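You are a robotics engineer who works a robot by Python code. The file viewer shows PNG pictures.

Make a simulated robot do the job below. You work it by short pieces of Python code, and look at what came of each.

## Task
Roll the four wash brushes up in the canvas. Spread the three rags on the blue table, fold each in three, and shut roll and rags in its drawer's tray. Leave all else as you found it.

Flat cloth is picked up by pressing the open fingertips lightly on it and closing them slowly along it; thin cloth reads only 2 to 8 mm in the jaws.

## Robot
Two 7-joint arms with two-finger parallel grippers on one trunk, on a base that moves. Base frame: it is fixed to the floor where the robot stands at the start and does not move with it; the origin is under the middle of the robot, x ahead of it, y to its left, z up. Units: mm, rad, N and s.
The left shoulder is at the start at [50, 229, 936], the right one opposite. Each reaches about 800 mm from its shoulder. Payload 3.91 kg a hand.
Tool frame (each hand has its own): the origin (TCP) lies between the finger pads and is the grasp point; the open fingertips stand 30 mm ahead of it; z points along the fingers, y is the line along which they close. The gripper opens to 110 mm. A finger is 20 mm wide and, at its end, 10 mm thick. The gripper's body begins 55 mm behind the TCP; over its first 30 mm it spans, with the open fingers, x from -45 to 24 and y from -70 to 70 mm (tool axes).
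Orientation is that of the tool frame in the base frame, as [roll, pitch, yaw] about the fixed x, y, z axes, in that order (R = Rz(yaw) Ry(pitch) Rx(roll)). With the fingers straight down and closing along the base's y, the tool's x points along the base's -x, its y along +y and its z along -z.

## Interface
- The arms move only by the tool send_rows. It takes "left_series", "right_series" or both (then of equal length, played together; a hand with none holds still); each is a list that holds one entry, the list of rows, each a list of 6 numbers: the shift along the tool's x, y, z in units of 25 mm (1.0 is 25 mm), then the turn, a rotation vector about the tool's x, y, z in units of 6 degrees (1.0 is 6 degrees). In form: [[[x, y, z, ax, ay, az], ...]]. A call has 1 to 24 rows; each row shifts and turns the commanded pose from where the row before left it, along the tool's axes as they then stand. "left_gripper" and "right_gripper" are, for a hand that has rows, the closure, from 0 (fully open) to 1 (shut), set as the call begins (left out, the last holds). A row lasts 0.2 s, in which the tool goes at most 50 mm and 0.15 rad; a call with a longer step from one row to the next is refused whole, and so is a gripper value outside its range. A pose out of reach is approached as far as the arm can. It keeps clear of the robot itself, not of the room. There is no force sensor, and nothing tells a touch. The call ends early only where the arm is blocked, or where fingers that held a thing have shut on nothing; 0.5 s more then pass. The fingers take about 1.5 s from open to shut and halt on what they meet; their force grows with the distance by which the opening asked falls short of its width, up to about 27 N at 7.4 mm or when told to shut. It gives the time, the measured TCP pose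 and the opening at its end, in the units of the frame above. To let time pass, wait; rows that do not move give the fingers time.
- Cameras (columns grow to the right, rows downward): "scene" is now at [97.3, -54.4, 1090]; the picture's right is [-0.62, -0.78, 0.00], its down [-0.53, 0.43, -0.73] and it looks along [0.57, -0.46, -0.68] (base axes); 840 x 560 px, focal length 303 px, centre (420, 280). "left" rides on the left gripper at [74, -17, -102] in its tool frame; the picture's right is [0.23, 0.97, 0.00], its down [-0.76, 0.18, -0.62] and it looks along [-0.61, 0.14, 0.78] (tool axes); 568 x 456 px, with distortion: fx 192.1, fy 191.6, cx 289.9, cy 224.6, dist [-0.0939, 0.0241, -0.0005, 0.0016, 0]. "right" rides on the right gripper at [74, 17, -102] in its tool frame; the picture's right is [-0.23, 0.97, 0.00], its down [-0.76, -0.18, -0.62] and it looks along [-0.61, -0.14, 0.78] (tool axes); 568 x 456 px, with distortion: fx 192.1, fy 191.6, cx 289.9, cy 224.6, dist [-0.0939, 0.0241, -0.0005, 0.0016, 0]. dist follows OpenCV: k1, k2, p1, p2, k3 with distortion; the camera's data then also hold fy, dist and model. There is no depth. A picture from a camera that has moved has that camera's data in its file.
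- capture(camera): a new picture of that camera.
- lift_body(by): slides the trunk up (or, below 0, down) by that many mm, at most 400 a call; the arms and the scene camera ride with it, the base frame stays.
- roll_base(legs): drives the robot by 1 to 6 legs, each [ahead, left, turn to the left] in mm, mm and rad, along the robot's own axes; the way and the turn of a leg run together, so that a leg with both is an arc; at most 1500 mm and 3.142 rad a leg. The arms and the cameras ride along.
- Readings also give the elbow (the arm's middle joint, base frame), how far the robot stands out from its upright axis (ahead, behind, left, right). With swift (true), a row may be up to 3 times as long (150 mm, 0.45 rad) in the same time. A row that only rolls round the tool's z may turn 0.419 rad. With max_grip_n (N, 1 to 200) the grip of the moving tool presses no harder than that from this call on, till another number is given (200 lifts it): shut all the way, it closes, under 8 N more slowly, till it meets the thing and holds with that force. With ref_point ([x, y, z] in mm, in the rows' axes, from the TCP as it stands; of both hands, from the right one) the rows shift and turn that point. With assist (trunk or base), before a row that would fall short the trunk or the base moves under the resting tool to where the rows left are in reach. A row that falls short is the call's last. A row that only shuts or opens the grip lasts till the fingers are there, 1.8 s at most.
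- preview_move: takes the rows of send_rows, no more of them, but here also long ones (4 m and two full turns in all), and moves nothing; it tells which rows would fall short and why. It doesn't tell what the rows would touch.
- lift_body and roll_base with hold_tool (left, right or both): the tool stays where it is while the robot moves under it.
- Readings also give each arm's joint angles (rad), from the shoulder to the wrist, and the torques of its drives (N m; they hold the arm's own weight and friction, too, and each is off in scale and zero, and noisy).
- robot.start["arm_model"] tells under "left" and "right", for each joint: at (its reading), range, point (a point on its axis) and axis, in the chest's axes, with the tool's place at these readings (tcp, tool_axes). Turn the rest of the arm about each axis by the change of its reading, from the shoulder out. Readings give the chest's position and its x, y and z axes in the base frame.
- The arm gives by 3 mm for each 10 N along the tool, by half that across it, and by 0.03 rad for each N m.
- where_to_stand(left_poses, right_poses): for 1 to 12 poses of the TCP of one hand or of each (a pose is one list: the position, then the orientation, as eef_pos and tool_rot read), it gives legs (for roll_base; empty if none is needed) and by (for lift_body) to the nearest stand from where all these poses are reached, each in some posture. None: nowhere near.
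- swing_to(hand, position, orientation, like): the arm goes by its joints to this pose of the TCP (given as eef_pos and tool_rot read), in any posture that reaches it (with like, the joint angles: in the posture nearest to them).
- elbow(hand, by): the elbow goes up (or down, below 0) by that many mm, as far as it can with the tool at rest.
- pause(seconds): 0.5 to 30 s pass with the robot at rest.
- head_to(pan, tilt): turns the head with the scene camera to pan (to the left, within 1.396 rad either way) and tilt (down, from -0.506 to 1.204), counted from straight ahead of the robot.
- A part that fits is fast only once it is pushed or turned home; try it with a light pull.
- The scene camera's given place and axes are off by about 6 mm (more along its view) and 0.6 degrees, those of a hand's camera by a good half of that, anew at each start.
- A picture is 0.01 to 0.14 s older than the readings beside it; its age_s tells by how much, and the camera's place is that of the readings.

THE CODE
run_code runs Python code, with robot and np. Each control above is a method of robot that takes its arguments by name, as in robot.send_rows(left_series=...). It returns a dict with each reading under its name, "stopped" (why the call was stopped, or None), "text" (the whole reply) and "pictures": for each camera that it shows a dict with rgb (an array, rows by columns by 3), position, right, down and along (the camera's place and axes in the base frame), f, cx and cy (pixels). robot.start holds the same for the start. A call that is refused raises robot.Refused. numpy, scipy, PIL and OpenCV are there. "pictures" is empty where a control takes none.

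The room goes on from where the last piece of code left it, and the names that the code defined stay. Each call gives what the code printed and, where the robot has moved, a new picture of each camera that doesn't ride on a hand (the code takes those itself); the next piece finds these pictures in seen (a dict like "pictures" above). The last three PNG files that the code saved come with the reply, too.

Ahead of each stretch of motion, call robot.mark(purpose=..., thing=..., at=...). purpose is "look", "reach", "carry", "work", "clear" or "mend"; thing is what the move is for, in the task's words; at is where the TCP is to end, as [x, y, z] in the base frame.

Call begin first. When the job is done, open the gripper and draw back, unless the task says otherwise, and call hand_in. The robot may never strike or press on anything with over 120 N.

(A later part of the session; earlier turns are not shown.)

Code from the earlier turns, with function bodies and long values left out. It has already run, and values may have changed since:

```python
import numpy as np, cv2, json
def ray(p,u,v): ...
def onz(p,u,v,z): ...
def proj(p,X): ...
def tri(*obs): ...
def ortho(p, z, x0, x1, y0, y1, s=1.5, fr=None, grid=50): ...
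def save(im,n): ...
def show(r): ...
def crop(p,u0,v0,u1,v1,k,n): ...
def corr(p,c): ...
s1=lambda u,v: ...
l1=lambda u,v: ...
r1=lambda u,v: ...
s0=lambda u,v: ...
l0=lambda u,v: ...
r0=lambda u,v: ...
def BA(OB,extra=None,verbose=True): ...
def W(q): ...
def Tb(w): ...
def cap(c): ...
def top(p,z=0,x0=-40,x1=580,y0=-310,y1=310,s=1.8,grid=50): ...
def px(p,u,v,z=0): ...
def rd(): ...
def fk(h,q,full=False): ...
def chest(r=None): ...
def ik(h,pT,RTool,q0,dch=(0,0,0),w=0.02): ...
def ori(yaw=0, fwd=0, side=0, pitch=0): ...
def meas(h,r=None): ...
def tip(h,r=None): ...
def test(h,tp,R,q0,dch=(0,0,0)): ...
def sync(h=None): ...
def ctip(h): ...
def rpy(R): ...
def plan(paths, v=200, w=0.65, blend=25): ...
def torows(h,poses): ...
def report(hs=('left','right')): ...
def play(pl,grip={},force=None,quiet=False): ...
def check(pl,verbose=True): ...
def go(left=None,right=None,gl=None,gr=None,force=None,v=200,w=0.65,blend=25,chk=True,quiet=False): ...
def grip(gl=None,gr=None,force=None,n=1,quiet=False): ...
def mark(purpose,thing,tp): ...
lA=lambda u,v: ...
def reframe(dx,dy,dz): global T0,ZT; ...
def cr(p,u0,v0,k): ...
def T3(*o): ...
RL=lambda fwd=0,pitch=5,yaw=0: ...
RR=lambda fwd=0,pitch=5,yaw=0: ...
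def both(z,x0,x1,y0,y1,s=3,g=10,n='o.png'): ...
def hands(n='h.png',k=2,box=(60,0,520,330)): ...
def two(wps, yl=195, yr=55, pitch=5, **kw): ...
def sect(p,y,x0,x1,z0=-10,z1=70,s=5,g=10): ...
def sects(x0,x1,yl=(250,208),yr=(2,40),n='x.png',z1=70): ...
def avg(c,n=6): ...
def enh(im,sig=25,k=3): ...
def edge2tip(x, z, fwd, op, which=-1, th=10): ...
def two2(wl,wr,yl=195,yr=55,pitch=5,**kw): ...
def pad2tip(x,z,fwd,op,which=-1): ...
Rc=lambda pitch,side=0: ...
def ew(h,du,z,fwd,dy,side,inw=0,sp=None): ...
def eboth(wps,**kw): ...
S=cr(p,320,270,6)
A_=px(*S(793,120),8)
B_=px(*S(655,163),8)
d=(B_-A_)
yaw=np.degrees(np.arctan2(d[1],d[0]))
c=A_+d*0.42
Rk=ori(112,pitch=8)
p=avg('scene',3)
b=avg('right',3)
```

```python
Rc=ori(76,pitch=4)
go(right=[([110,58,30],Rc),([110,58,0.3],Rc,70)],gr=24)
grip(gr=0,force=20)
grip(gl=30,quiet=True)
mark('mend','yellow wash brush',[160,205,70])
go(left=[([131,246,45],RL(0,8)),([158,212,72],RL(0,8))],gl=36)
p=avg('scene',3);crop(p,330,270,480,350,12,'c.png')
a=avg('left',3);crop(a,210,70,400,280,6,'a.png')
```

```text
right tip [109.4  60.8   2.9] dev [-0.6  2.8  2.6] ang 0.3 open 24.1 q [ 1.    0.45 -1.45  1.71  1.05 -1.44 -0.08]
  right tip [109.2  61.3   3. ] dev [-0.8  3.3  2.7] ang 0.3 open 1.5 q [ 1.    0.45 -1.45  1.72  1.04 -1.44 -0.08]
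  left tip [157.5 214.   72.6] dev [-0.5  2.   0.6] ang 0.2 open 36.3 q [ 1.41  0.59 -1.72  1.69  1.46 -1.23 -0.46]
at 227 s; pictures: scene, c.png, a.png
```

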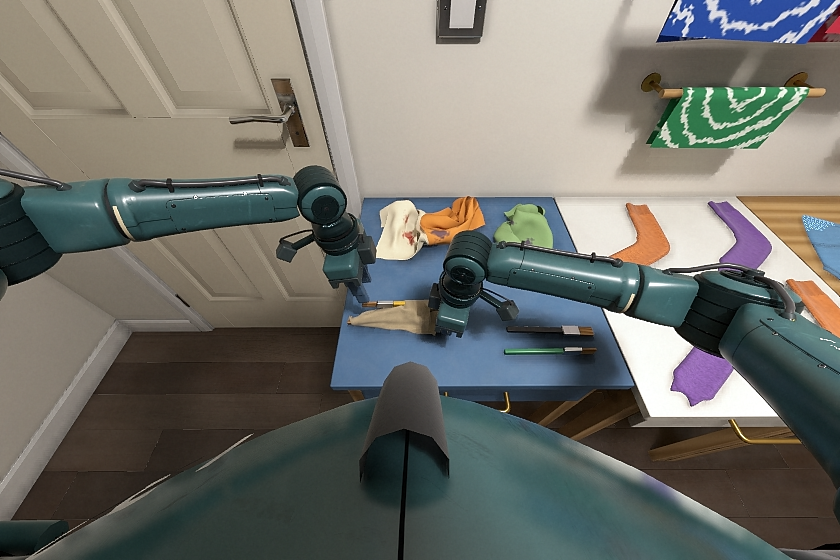

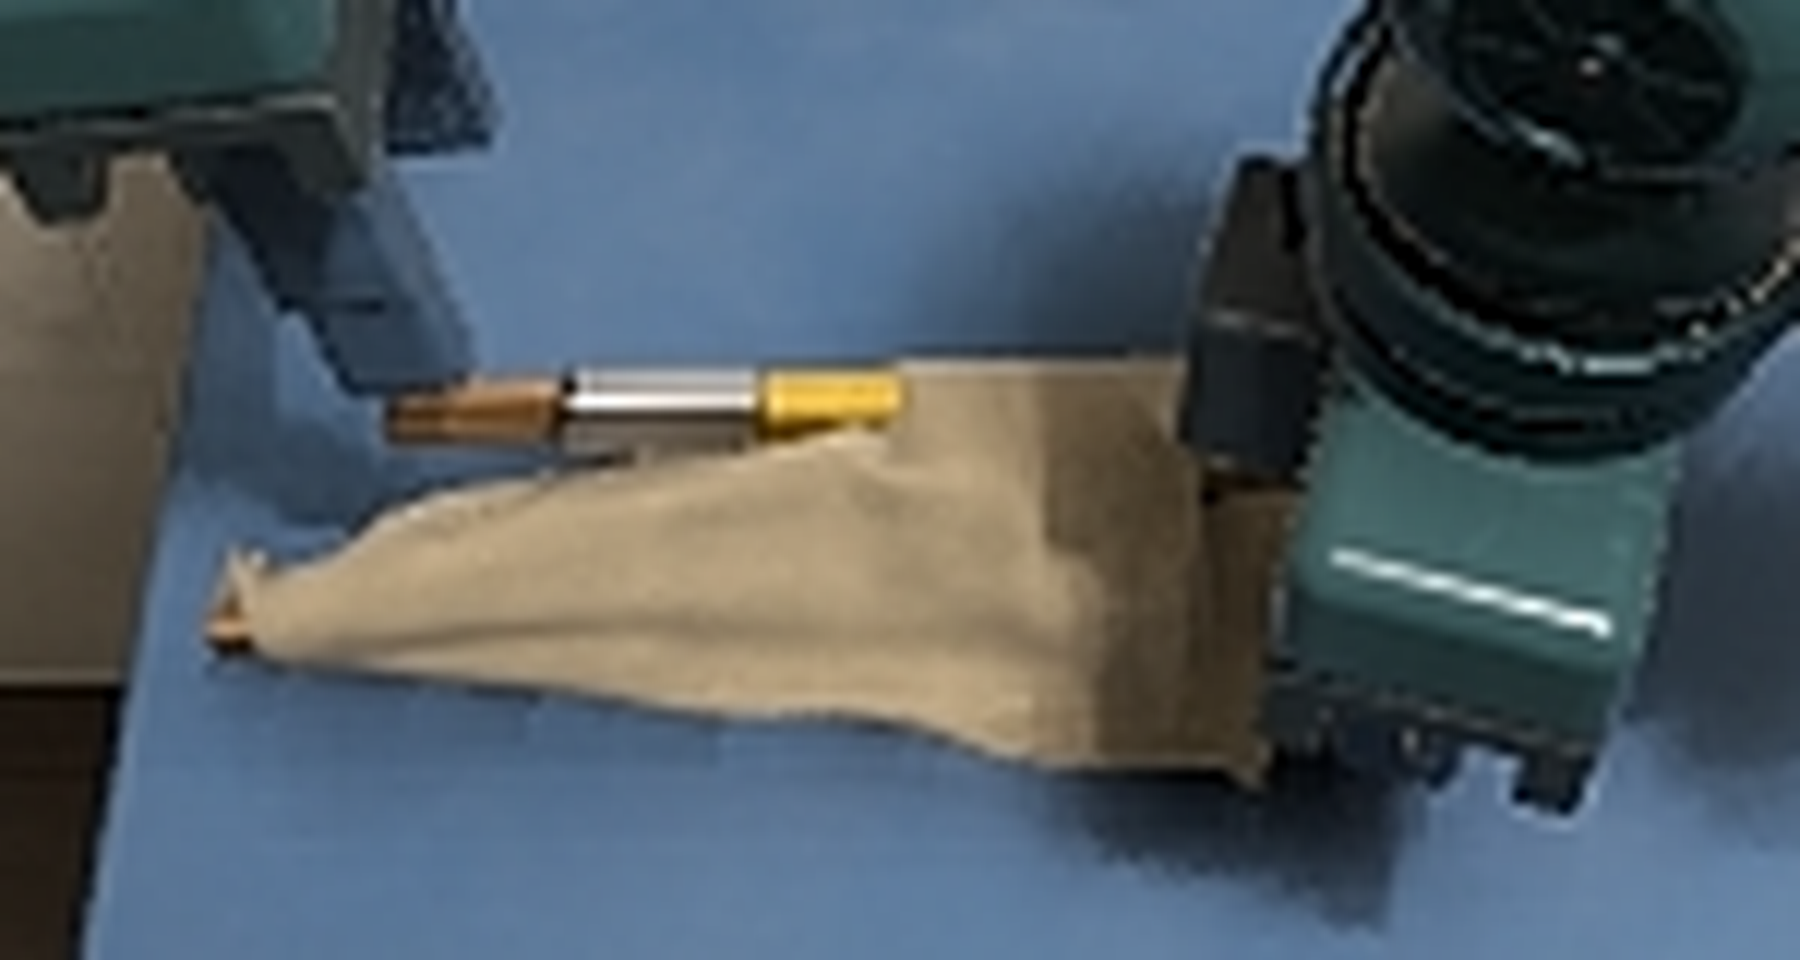

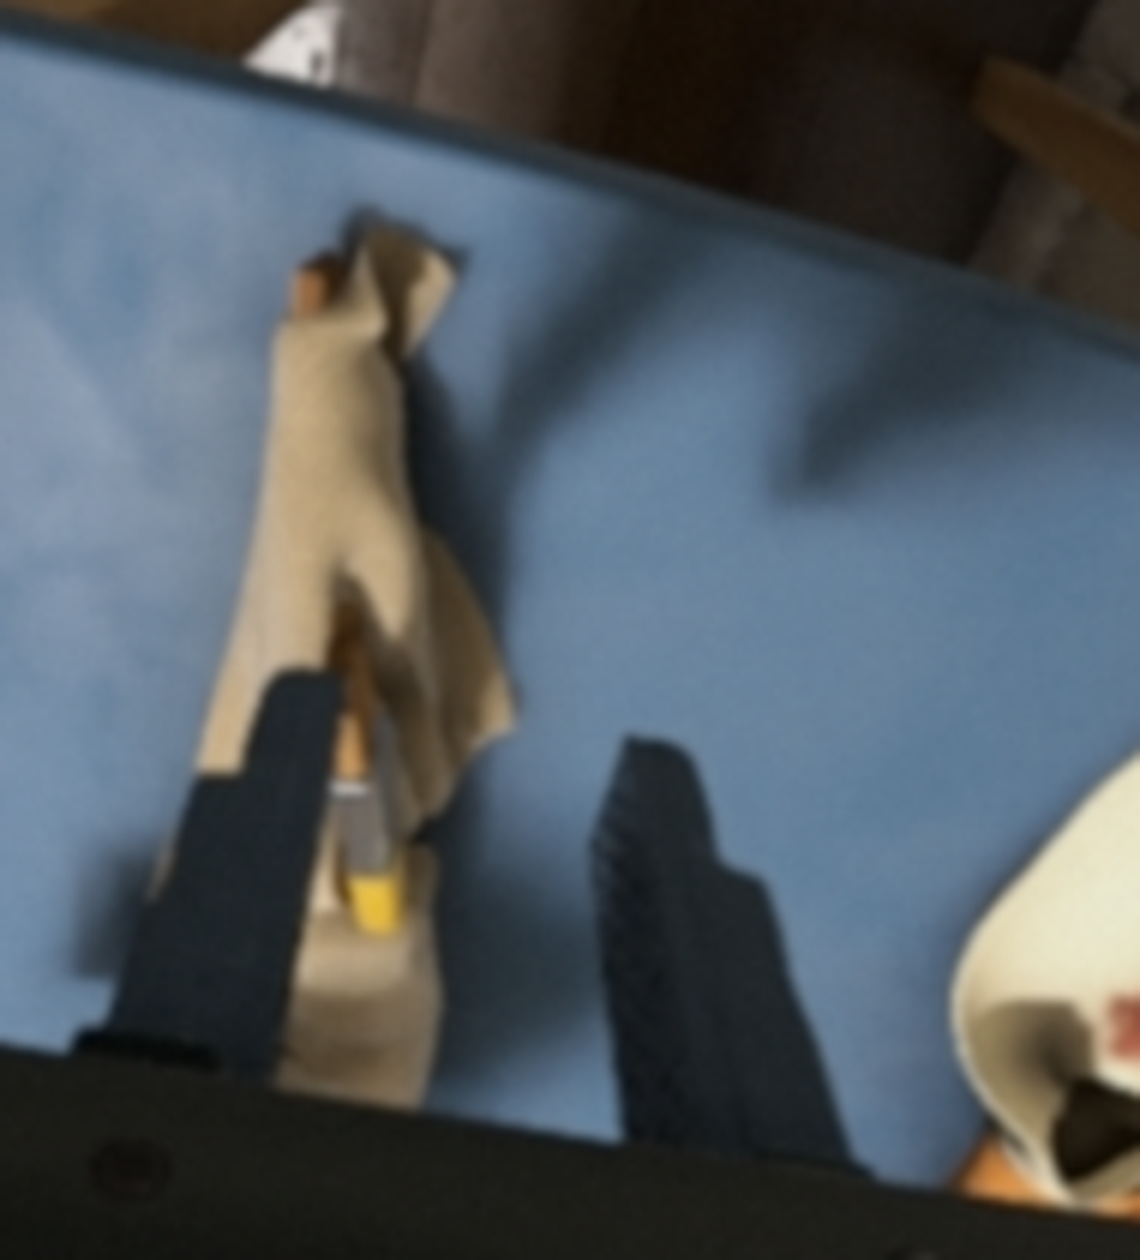

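```python
S=cr(p,330,270,12);L=cr(a,210,70,6)
print('y ferrule outer top',T3(S(568,395),L(350,790)))
print('y ferrule inner top',T3(S(760,395),L(372,873)))
print('y entry',T3(S(903,390),L(383,932)))
print('y tip',T3(S(388,412),L(342,668)),T3(S(388,412),L(342,640)))
print('red tip',T3(S(208,630),L(305,272)))
print('corner',T3(S(235,552),L(455,268)), px(*L(455,268),3),px(*L(513,722),2))
```

```text
y ferrule outer top (array([141. , 192.3,  54.4]), [1.2, 1.2])
y ferrule inner top (array([148.5, 163.2,  42.4]), [0.7, 0.7])
y entry (array([153.9, 140.4,  35.3]), [0.5, 0.5])
y tip (array([135.7, 219. ,  59.3]), [2.4, 2.4]) (array([136.2, 220.3,  56.3]), [0.8, 0.8])
red tip (array([120.8, 254.4,  14.7]), [0.8, 0.8])
corner (array([142.7, 255.8,   2.4]), [0.1, 0.1]) [142.75 255.89   3.  ] [172.79 173.52   2.  ]
at 227 s; pictures: none, as the robot has not moved
```

```python
Ry=ori(-76,pitch=0)
go(left=[([140,198,66],Ry),([140,198,35],Ry,80)],gl=26,quiet=True)
grip(gl=0,force=20)
mark('mend','yellow wash brush',[111,305,76])
go(left=[([121,270,62],Ry)],v=60)
p=cap('scene');crop(p,290,250,480,350,9,'c.png')
```

```text
left tip [138.6 199.6  35.3] dev [-1.4  1.6  0.3] ang 0.2 open 7.0 q [ 1.38  0.46 -1.8   1.66  1.36 -1.27 -0.08]
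  left tip [120.5 270.6  62.5] dev [-0.5  0.6  0.5] ang 0.2 open 7.0 q [ 1.42  0.7  -1.79  1.86  1.37 -1.3  -0.14]
at 231 s; pictures: scene, c.png
```

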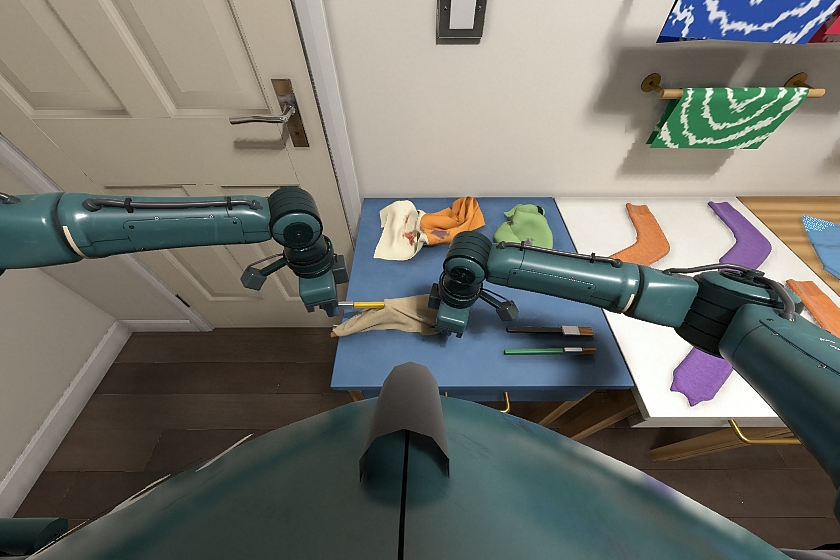

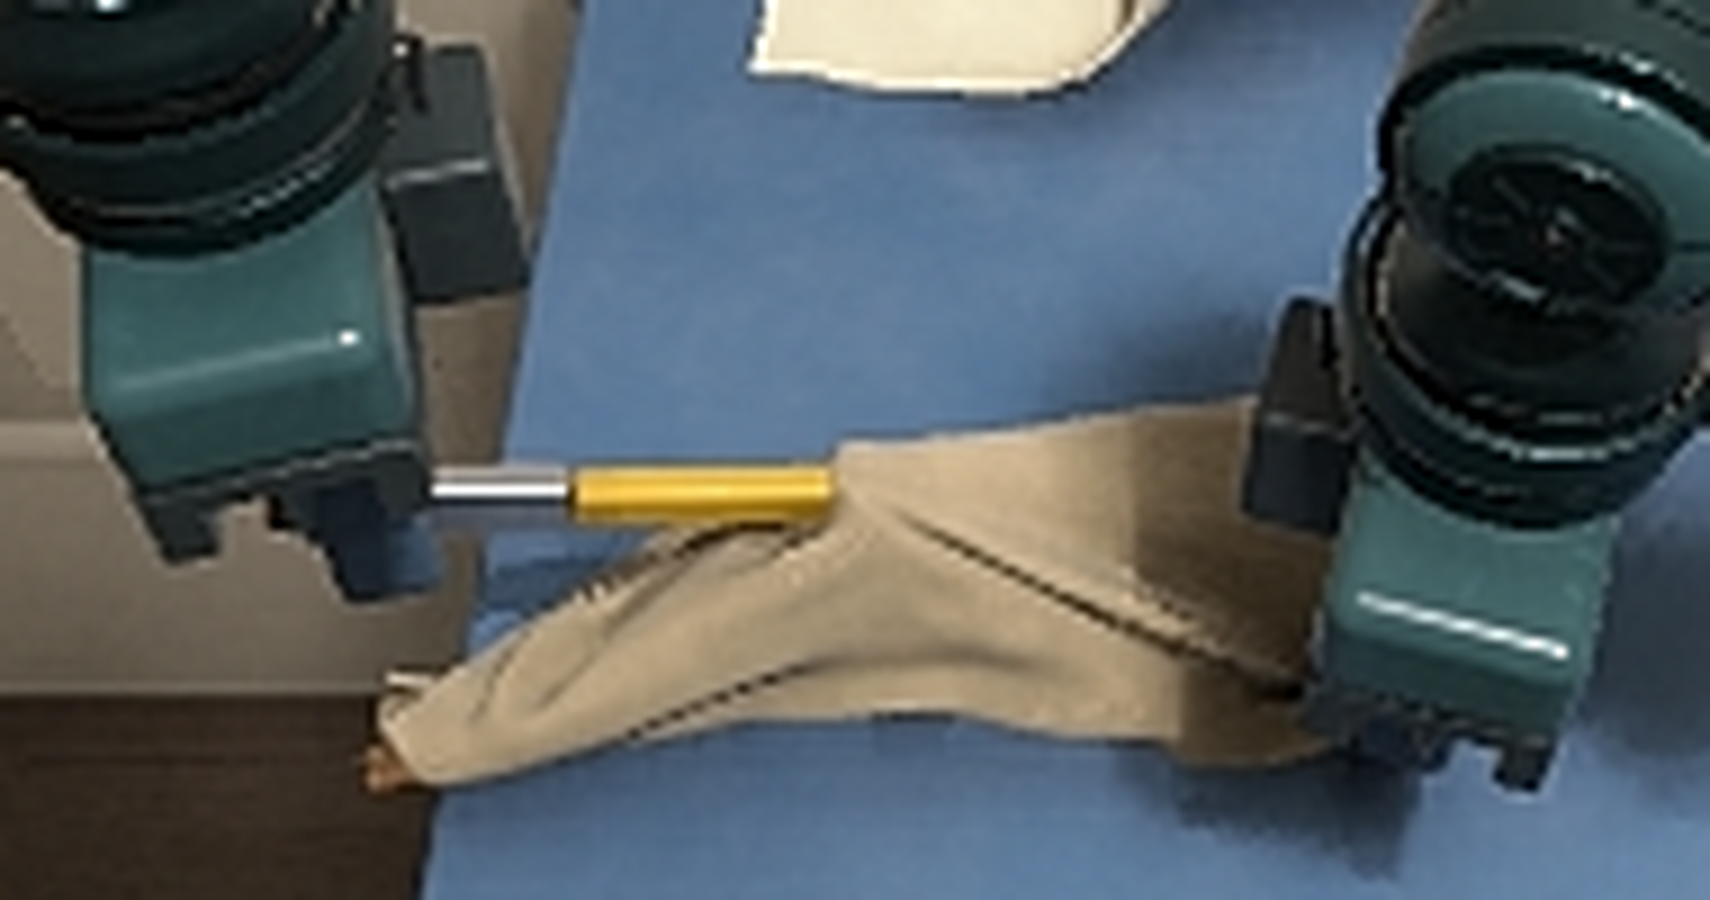

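```python
go(left=[([117,288,64],Ry)],right=[([116,2,6],Rc)],v=60)
p=cap('scene');crop(p,290,250,500,350,8,'c.png')
```

```text
left tip [116.9 289.8  64.7] dev [-0.1  1.8  0.7] ang 0.1 open 7.0 q [ 1.43  0.77 -1.79  1.88  1.37 -1.3  -0.17]
  right tip [115.8   4.2   7.4] dev [-0.2  2.2  1.4] ang 0.3 open 1.9 q [ 0.99  0.61 -1.42  1.78  1.08 -1.41 -0.17]
at 234 s; pictures: scene, c.png
```

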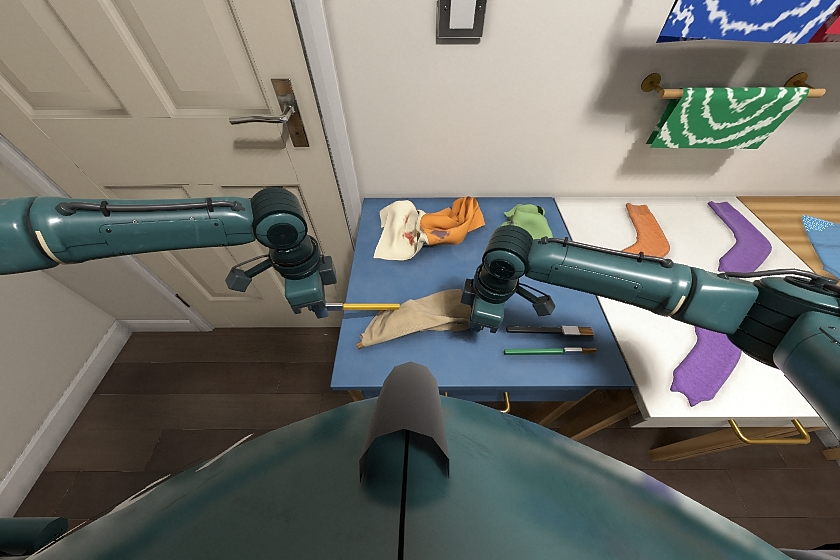

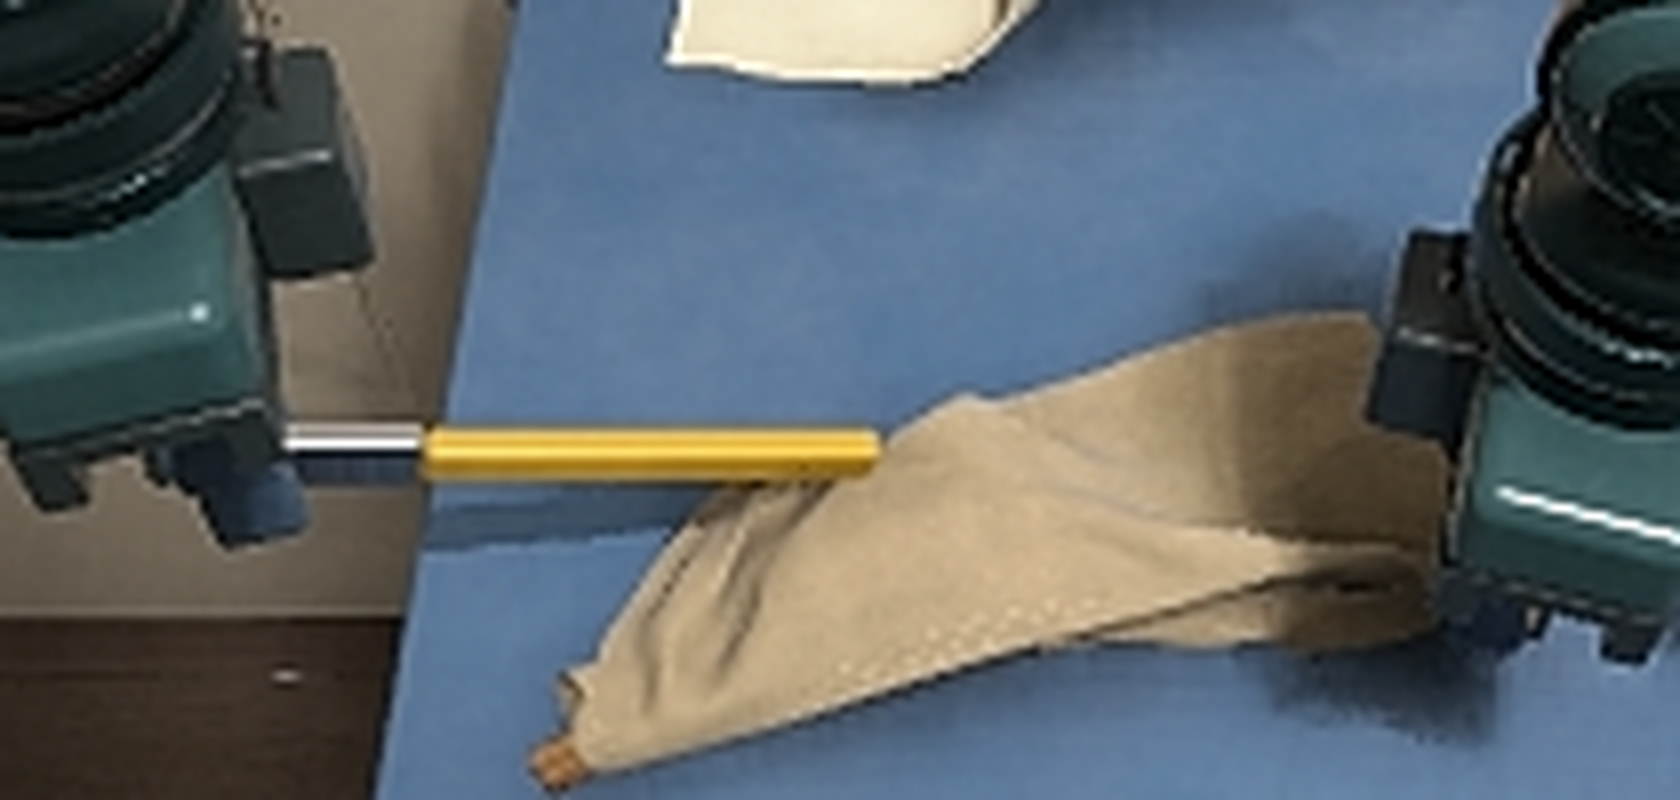

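```python
S=cr(p,290,250,8)
print(px(*S(540,772),10),px(*S(582,755),10))
mark('mend','yellow wash brush',[300,80,4])
Rl=ori(-90,pitch=20,fwd=10)
go(left=[([160,290,72],ori(-80,pitch=10)),([255,190,55],ori(-90,pitch=20,fwd=8)),([296,85,28],Rl),([298,80,4],Rl,60)],blend=35)
grip(gl=30,quiet=True)
mark('mend','red wash brush',[76,232,55])
go(left=[([292,84,45],Rl),([80,228,58],ori(-68,pitch=4))],gl=30)
p=avg('scene',3);crop(p,330,250,500,370,9,'c.png')
a=avg('left',3);crop(a,210,70,400,280,6,'a.png')
```

```text
[ 71.4 229.6  10. ] [ 75.74 220.17  10.  ]
  left tip [297.6  81.1   4.4] dev [-0.4  1.1  0.4] ang 0.3 open 7.0 q [ 1.22  0.05 -1.63  0.77  1.55 -0.92 -0.93]
  left tip [ 78.5 229.6  58.6] dev [-1.5  1.6  0.6] ang 0.1 open 30.0 q [ 1.43  0.67 -1.84  2.    1.3  -1.23  0.2 ]
at 239 s; pictures: scene, c.png, a.png
```

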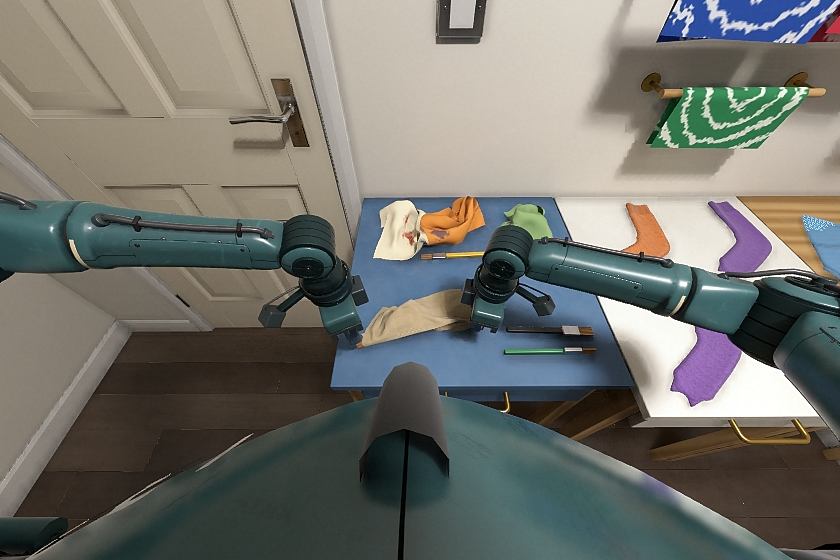

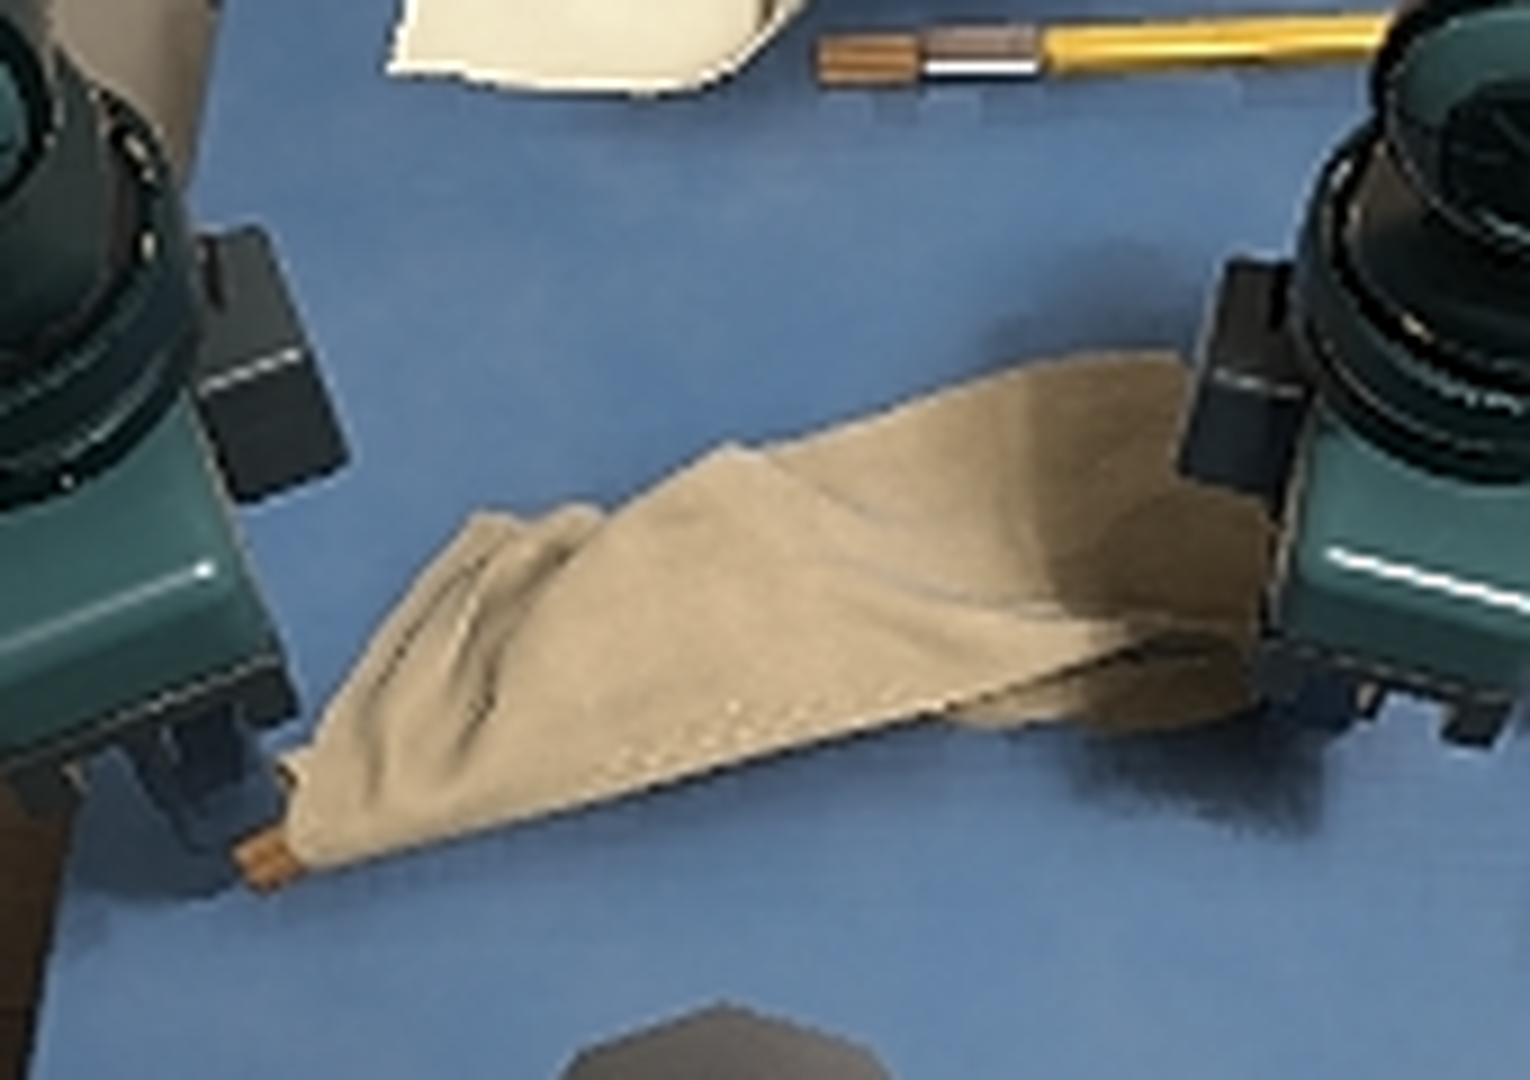

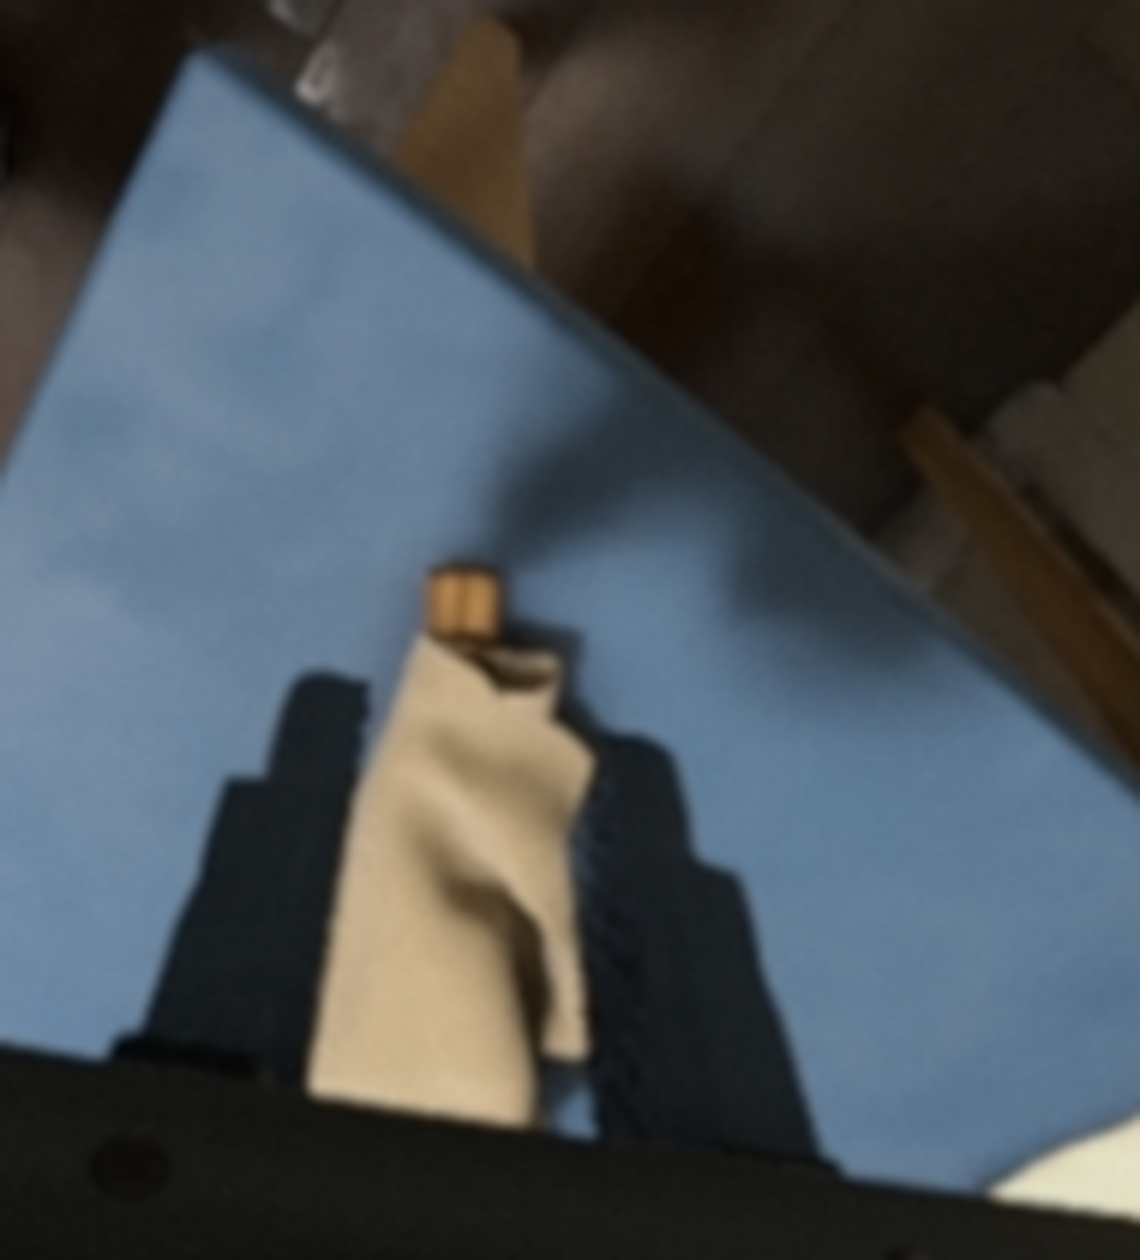

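```python
S=cr(p,330,250,9);L=cr(a,210,70,6)
print(T3(S(262,888),L(428,570)),T3(S(236,852),L(498,570)),T3(S(308,868),L(425,635)),T3(S(280,765),L(560,658)))
print(px(*S(620,790),3),px(*S(940,712),3))
save(top(a,7,40,130,170,260,9,10),'t.png')
```

```text
(array([ 69.5, 227.5,   3.5]), [0.4, 0.4]) (array([ 79.1, 234.2,   2.2]), [0.2, 0.2]) (array([ 74.7, 217.8,   4.5]), [0.7, 0.7]) (array([ 98.4, 227.1,   3.4]), [0.4, 0.4])
[ 92.79 152.66   3.  ] [111.59  82.64   3.  ]
at 239 s; pictures: t.png
```

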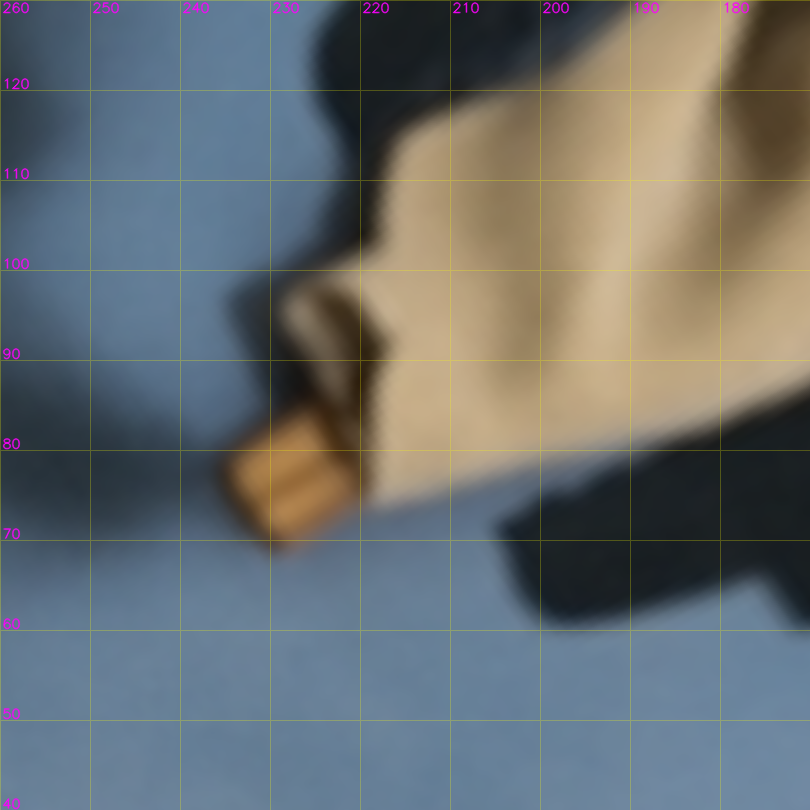

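```python
Rd=ori(-57,pitch=0)
go(left=[([74.5,229.5,25],Rd),([74.5,229.5,-0.3],Rd,70)],gl=22,quiet=True)
grip(gl=0,force=20)
mark('mend','red wash brush',[60,250,3])
go(left=[([60,250,2],Rd)],right=[([170,-45,50],Rc)],v=70)
p=cap('scene');crop(p,310,240,540,380,7,'c.png')
```

```text
left tip [ 73.5 231.1   1.1] dev [-1.   1.6  1.4] ang 0.1 open 12.2 q [ 1.33  0.59 -1.9   1.89  1.21 -1.21  0.41]
  left tip [ 59.8 251.5   3.3] dev [-0.2  1.5  1.3] ang 0.2 open 12.2 q [ 1.33  0.67 -1.92  1.97  1.18 -1.2   0.41]
  right tip [169.  -43.6  51.9] dev [-1.   1.4  1.9] ang 0.3 open 1.9 q [ 1.11  0.68 -1.37  1.67  1.23 -1.45 -0.36]
at 245 s; pictures: scene, c.png
```

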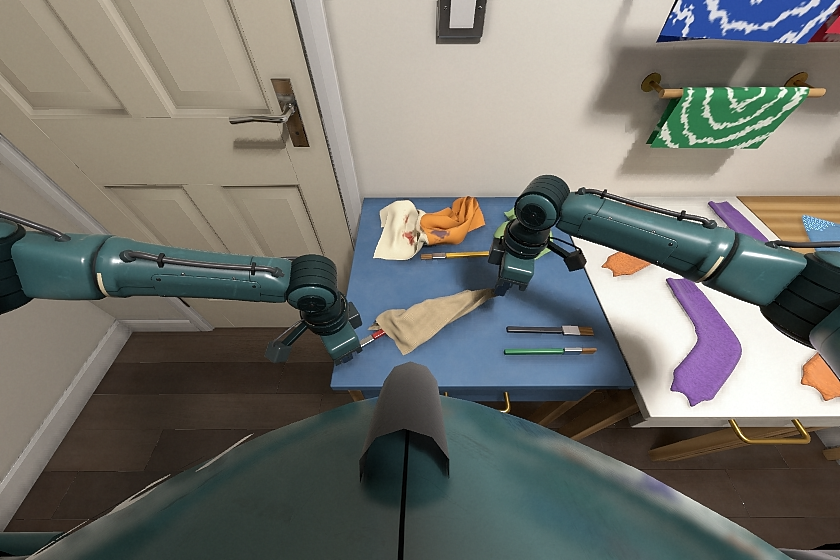

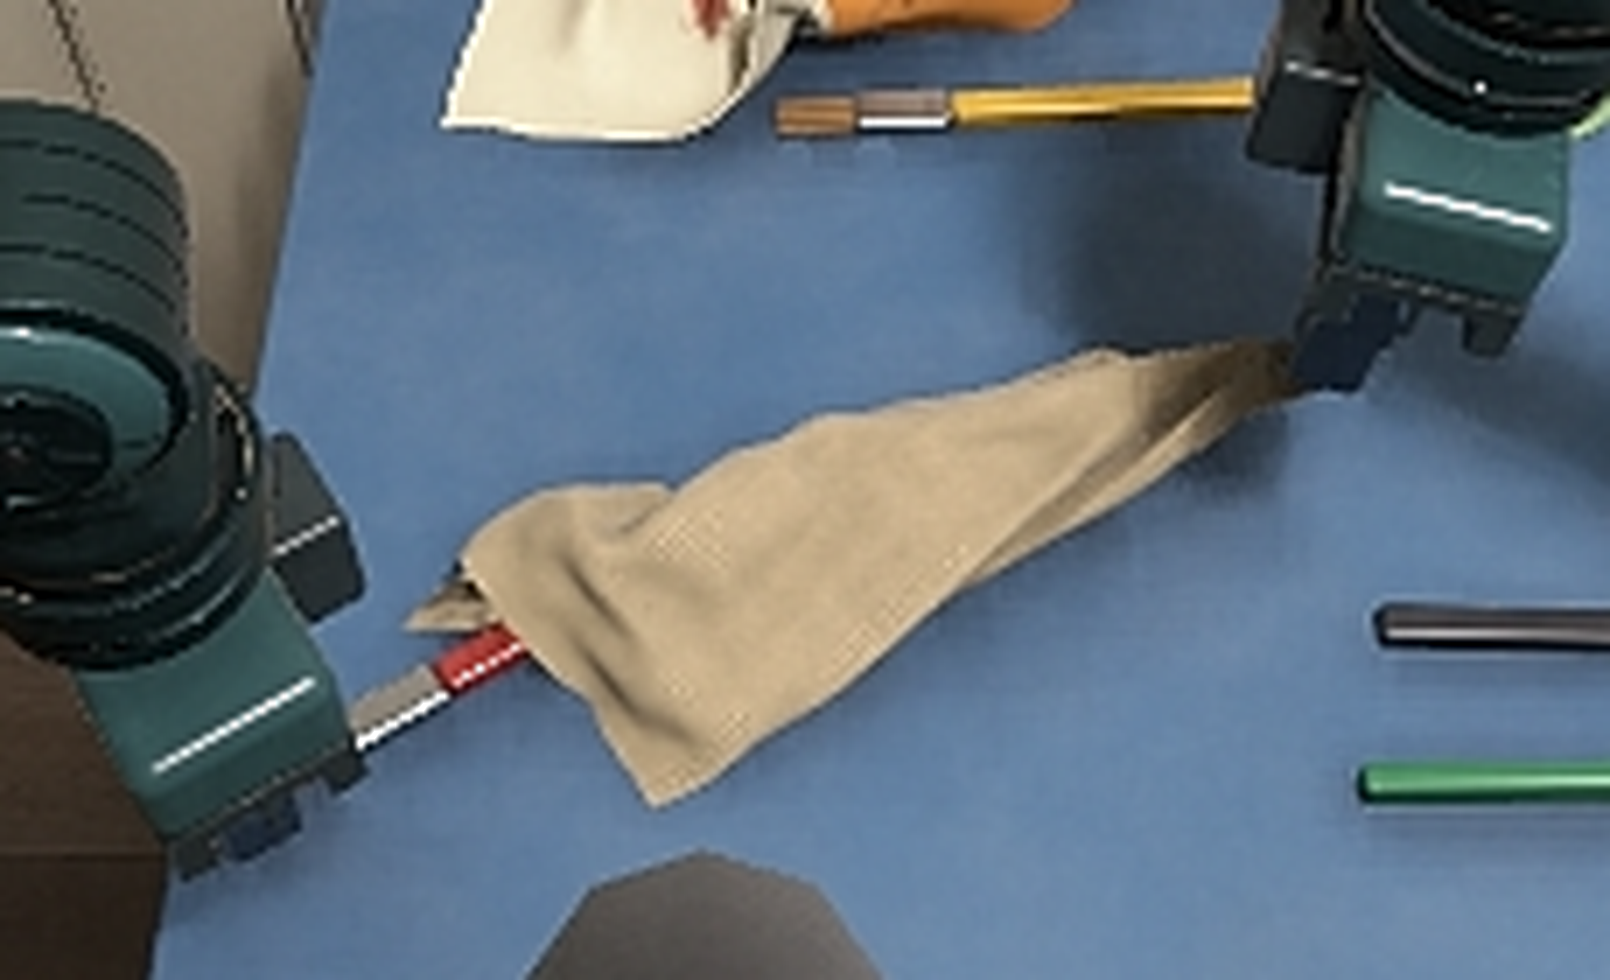

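```python
go(left=[([52,258,3],Rd)],right=[([215,-140,55],Rc)],v=80)
p=cap('scene');crop(p,310,230,580,380,6,'c.png')
```

```text
left tip [ 52.  260.    3.7] dev [-0.   2.   0.7] ang 0.2 open 12.2 q [ 1.33  0.7  -1.92  2.    1.16 -1.2   0.42]
  right tip [ 214.  -137.5   55.5] dev [-1.   2.5  0.5] ang 0.2 open 1.9 q [ 1.12  0.79 -1.31  1.47  1.31 -1.42 -0.67]
at 246 s; pictures: scene, c.png
```

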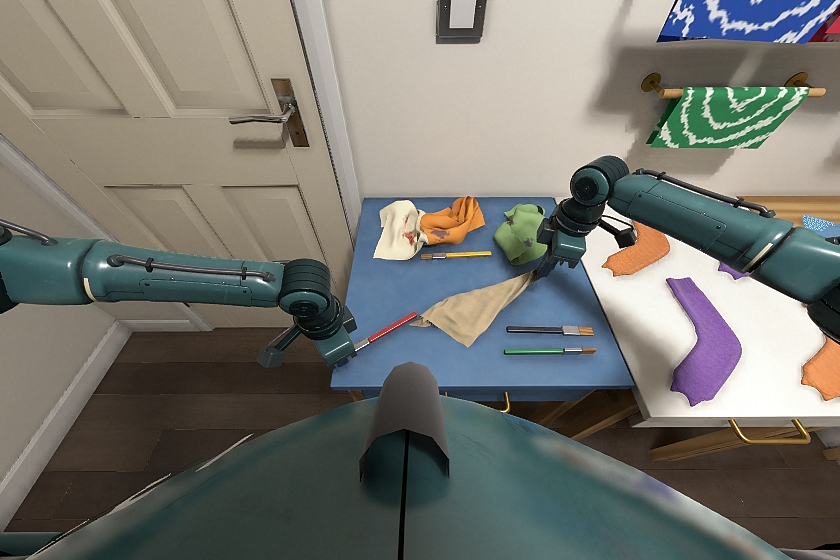

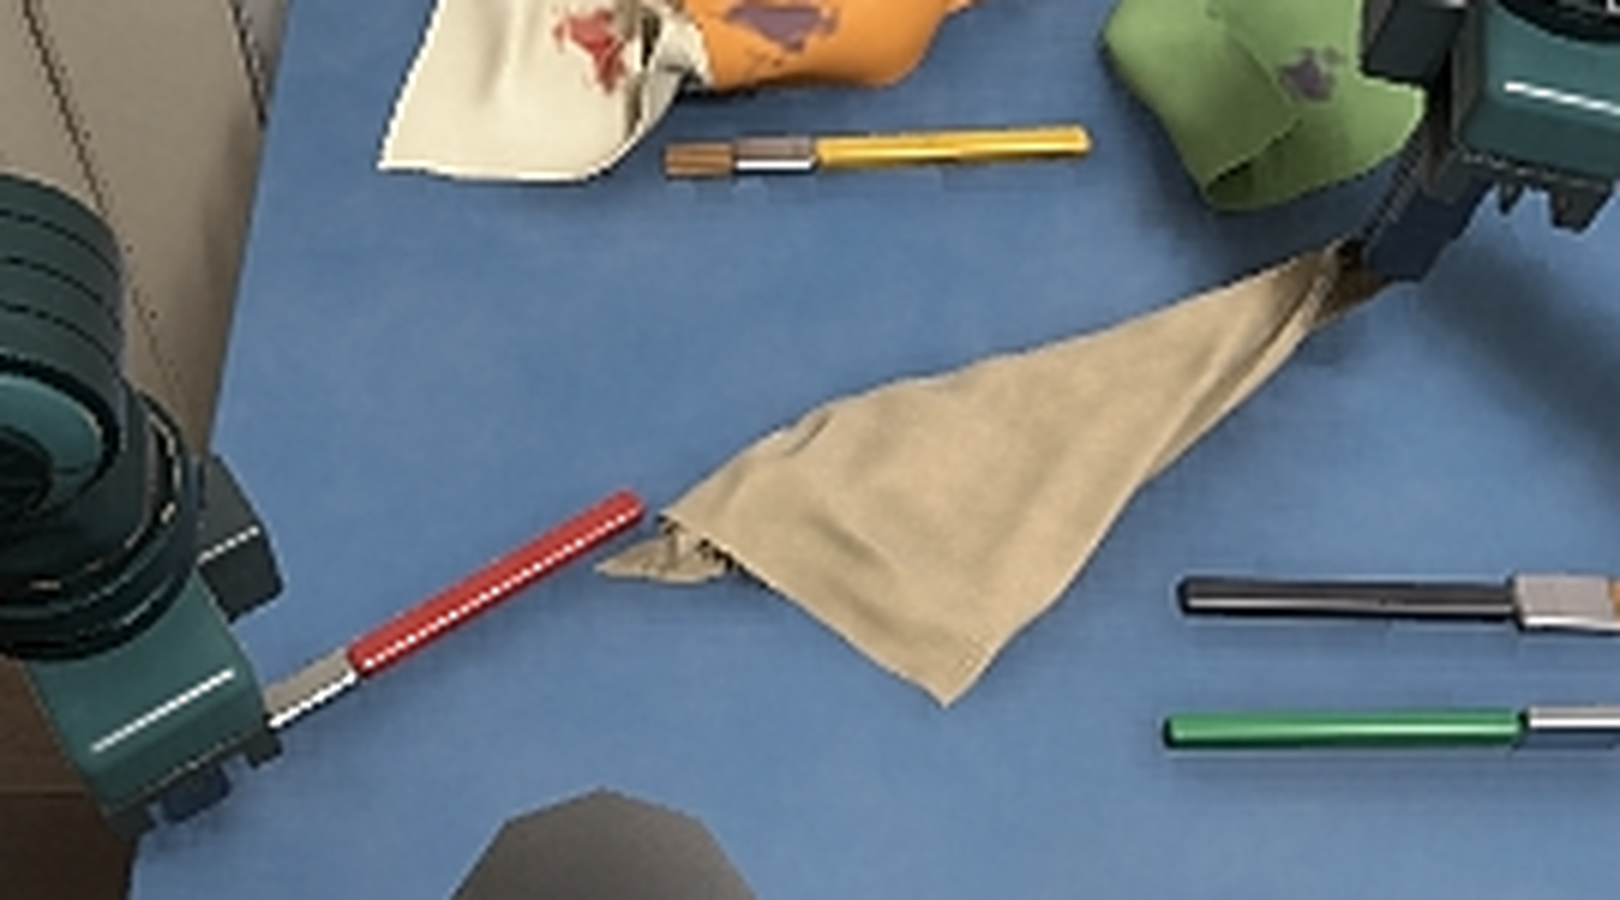

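```python
S=cr(p,310,230,6)
C0=px(*S(946,708),2);EA=px(*S(1120,505),3);EB=px(*S(760,580),3);print(C0,EA,EB)
mark('mend','red wash brush',[48,248,1])
go(left=[([50,254,12],ori(-35)),([48,249,10],ori(-3)),([48,248,1],ori(0),50)],quiet=True,blend=8)
grip(gl=26,quiet=True)
mark('mend','canvas',[102,5,50])
go(left=[([48,246,40],ori(0)),([100,8,50],ori(38,pitch=4))])
p=avg('scene',3);crop(p,310,230,580,380,6,'c.png')
a=avg('left',3);save(top(a,2,50,190,-80,90,6,10),'t.png')
```

```text
[71.04 20.34  2.  ] [145.64 -46.76   3.  ] [116.93  77.93   3.  ]
  left tip [99.4  9.5 51.3] dev [-0.6  1.5  1.3] ang 0.2 open 26.3 q [ 1.23 -0.1  -1.62  1.35  1.18 -1.53  2.13]
at 251 s; pictures: scene, c.png, t.png
```

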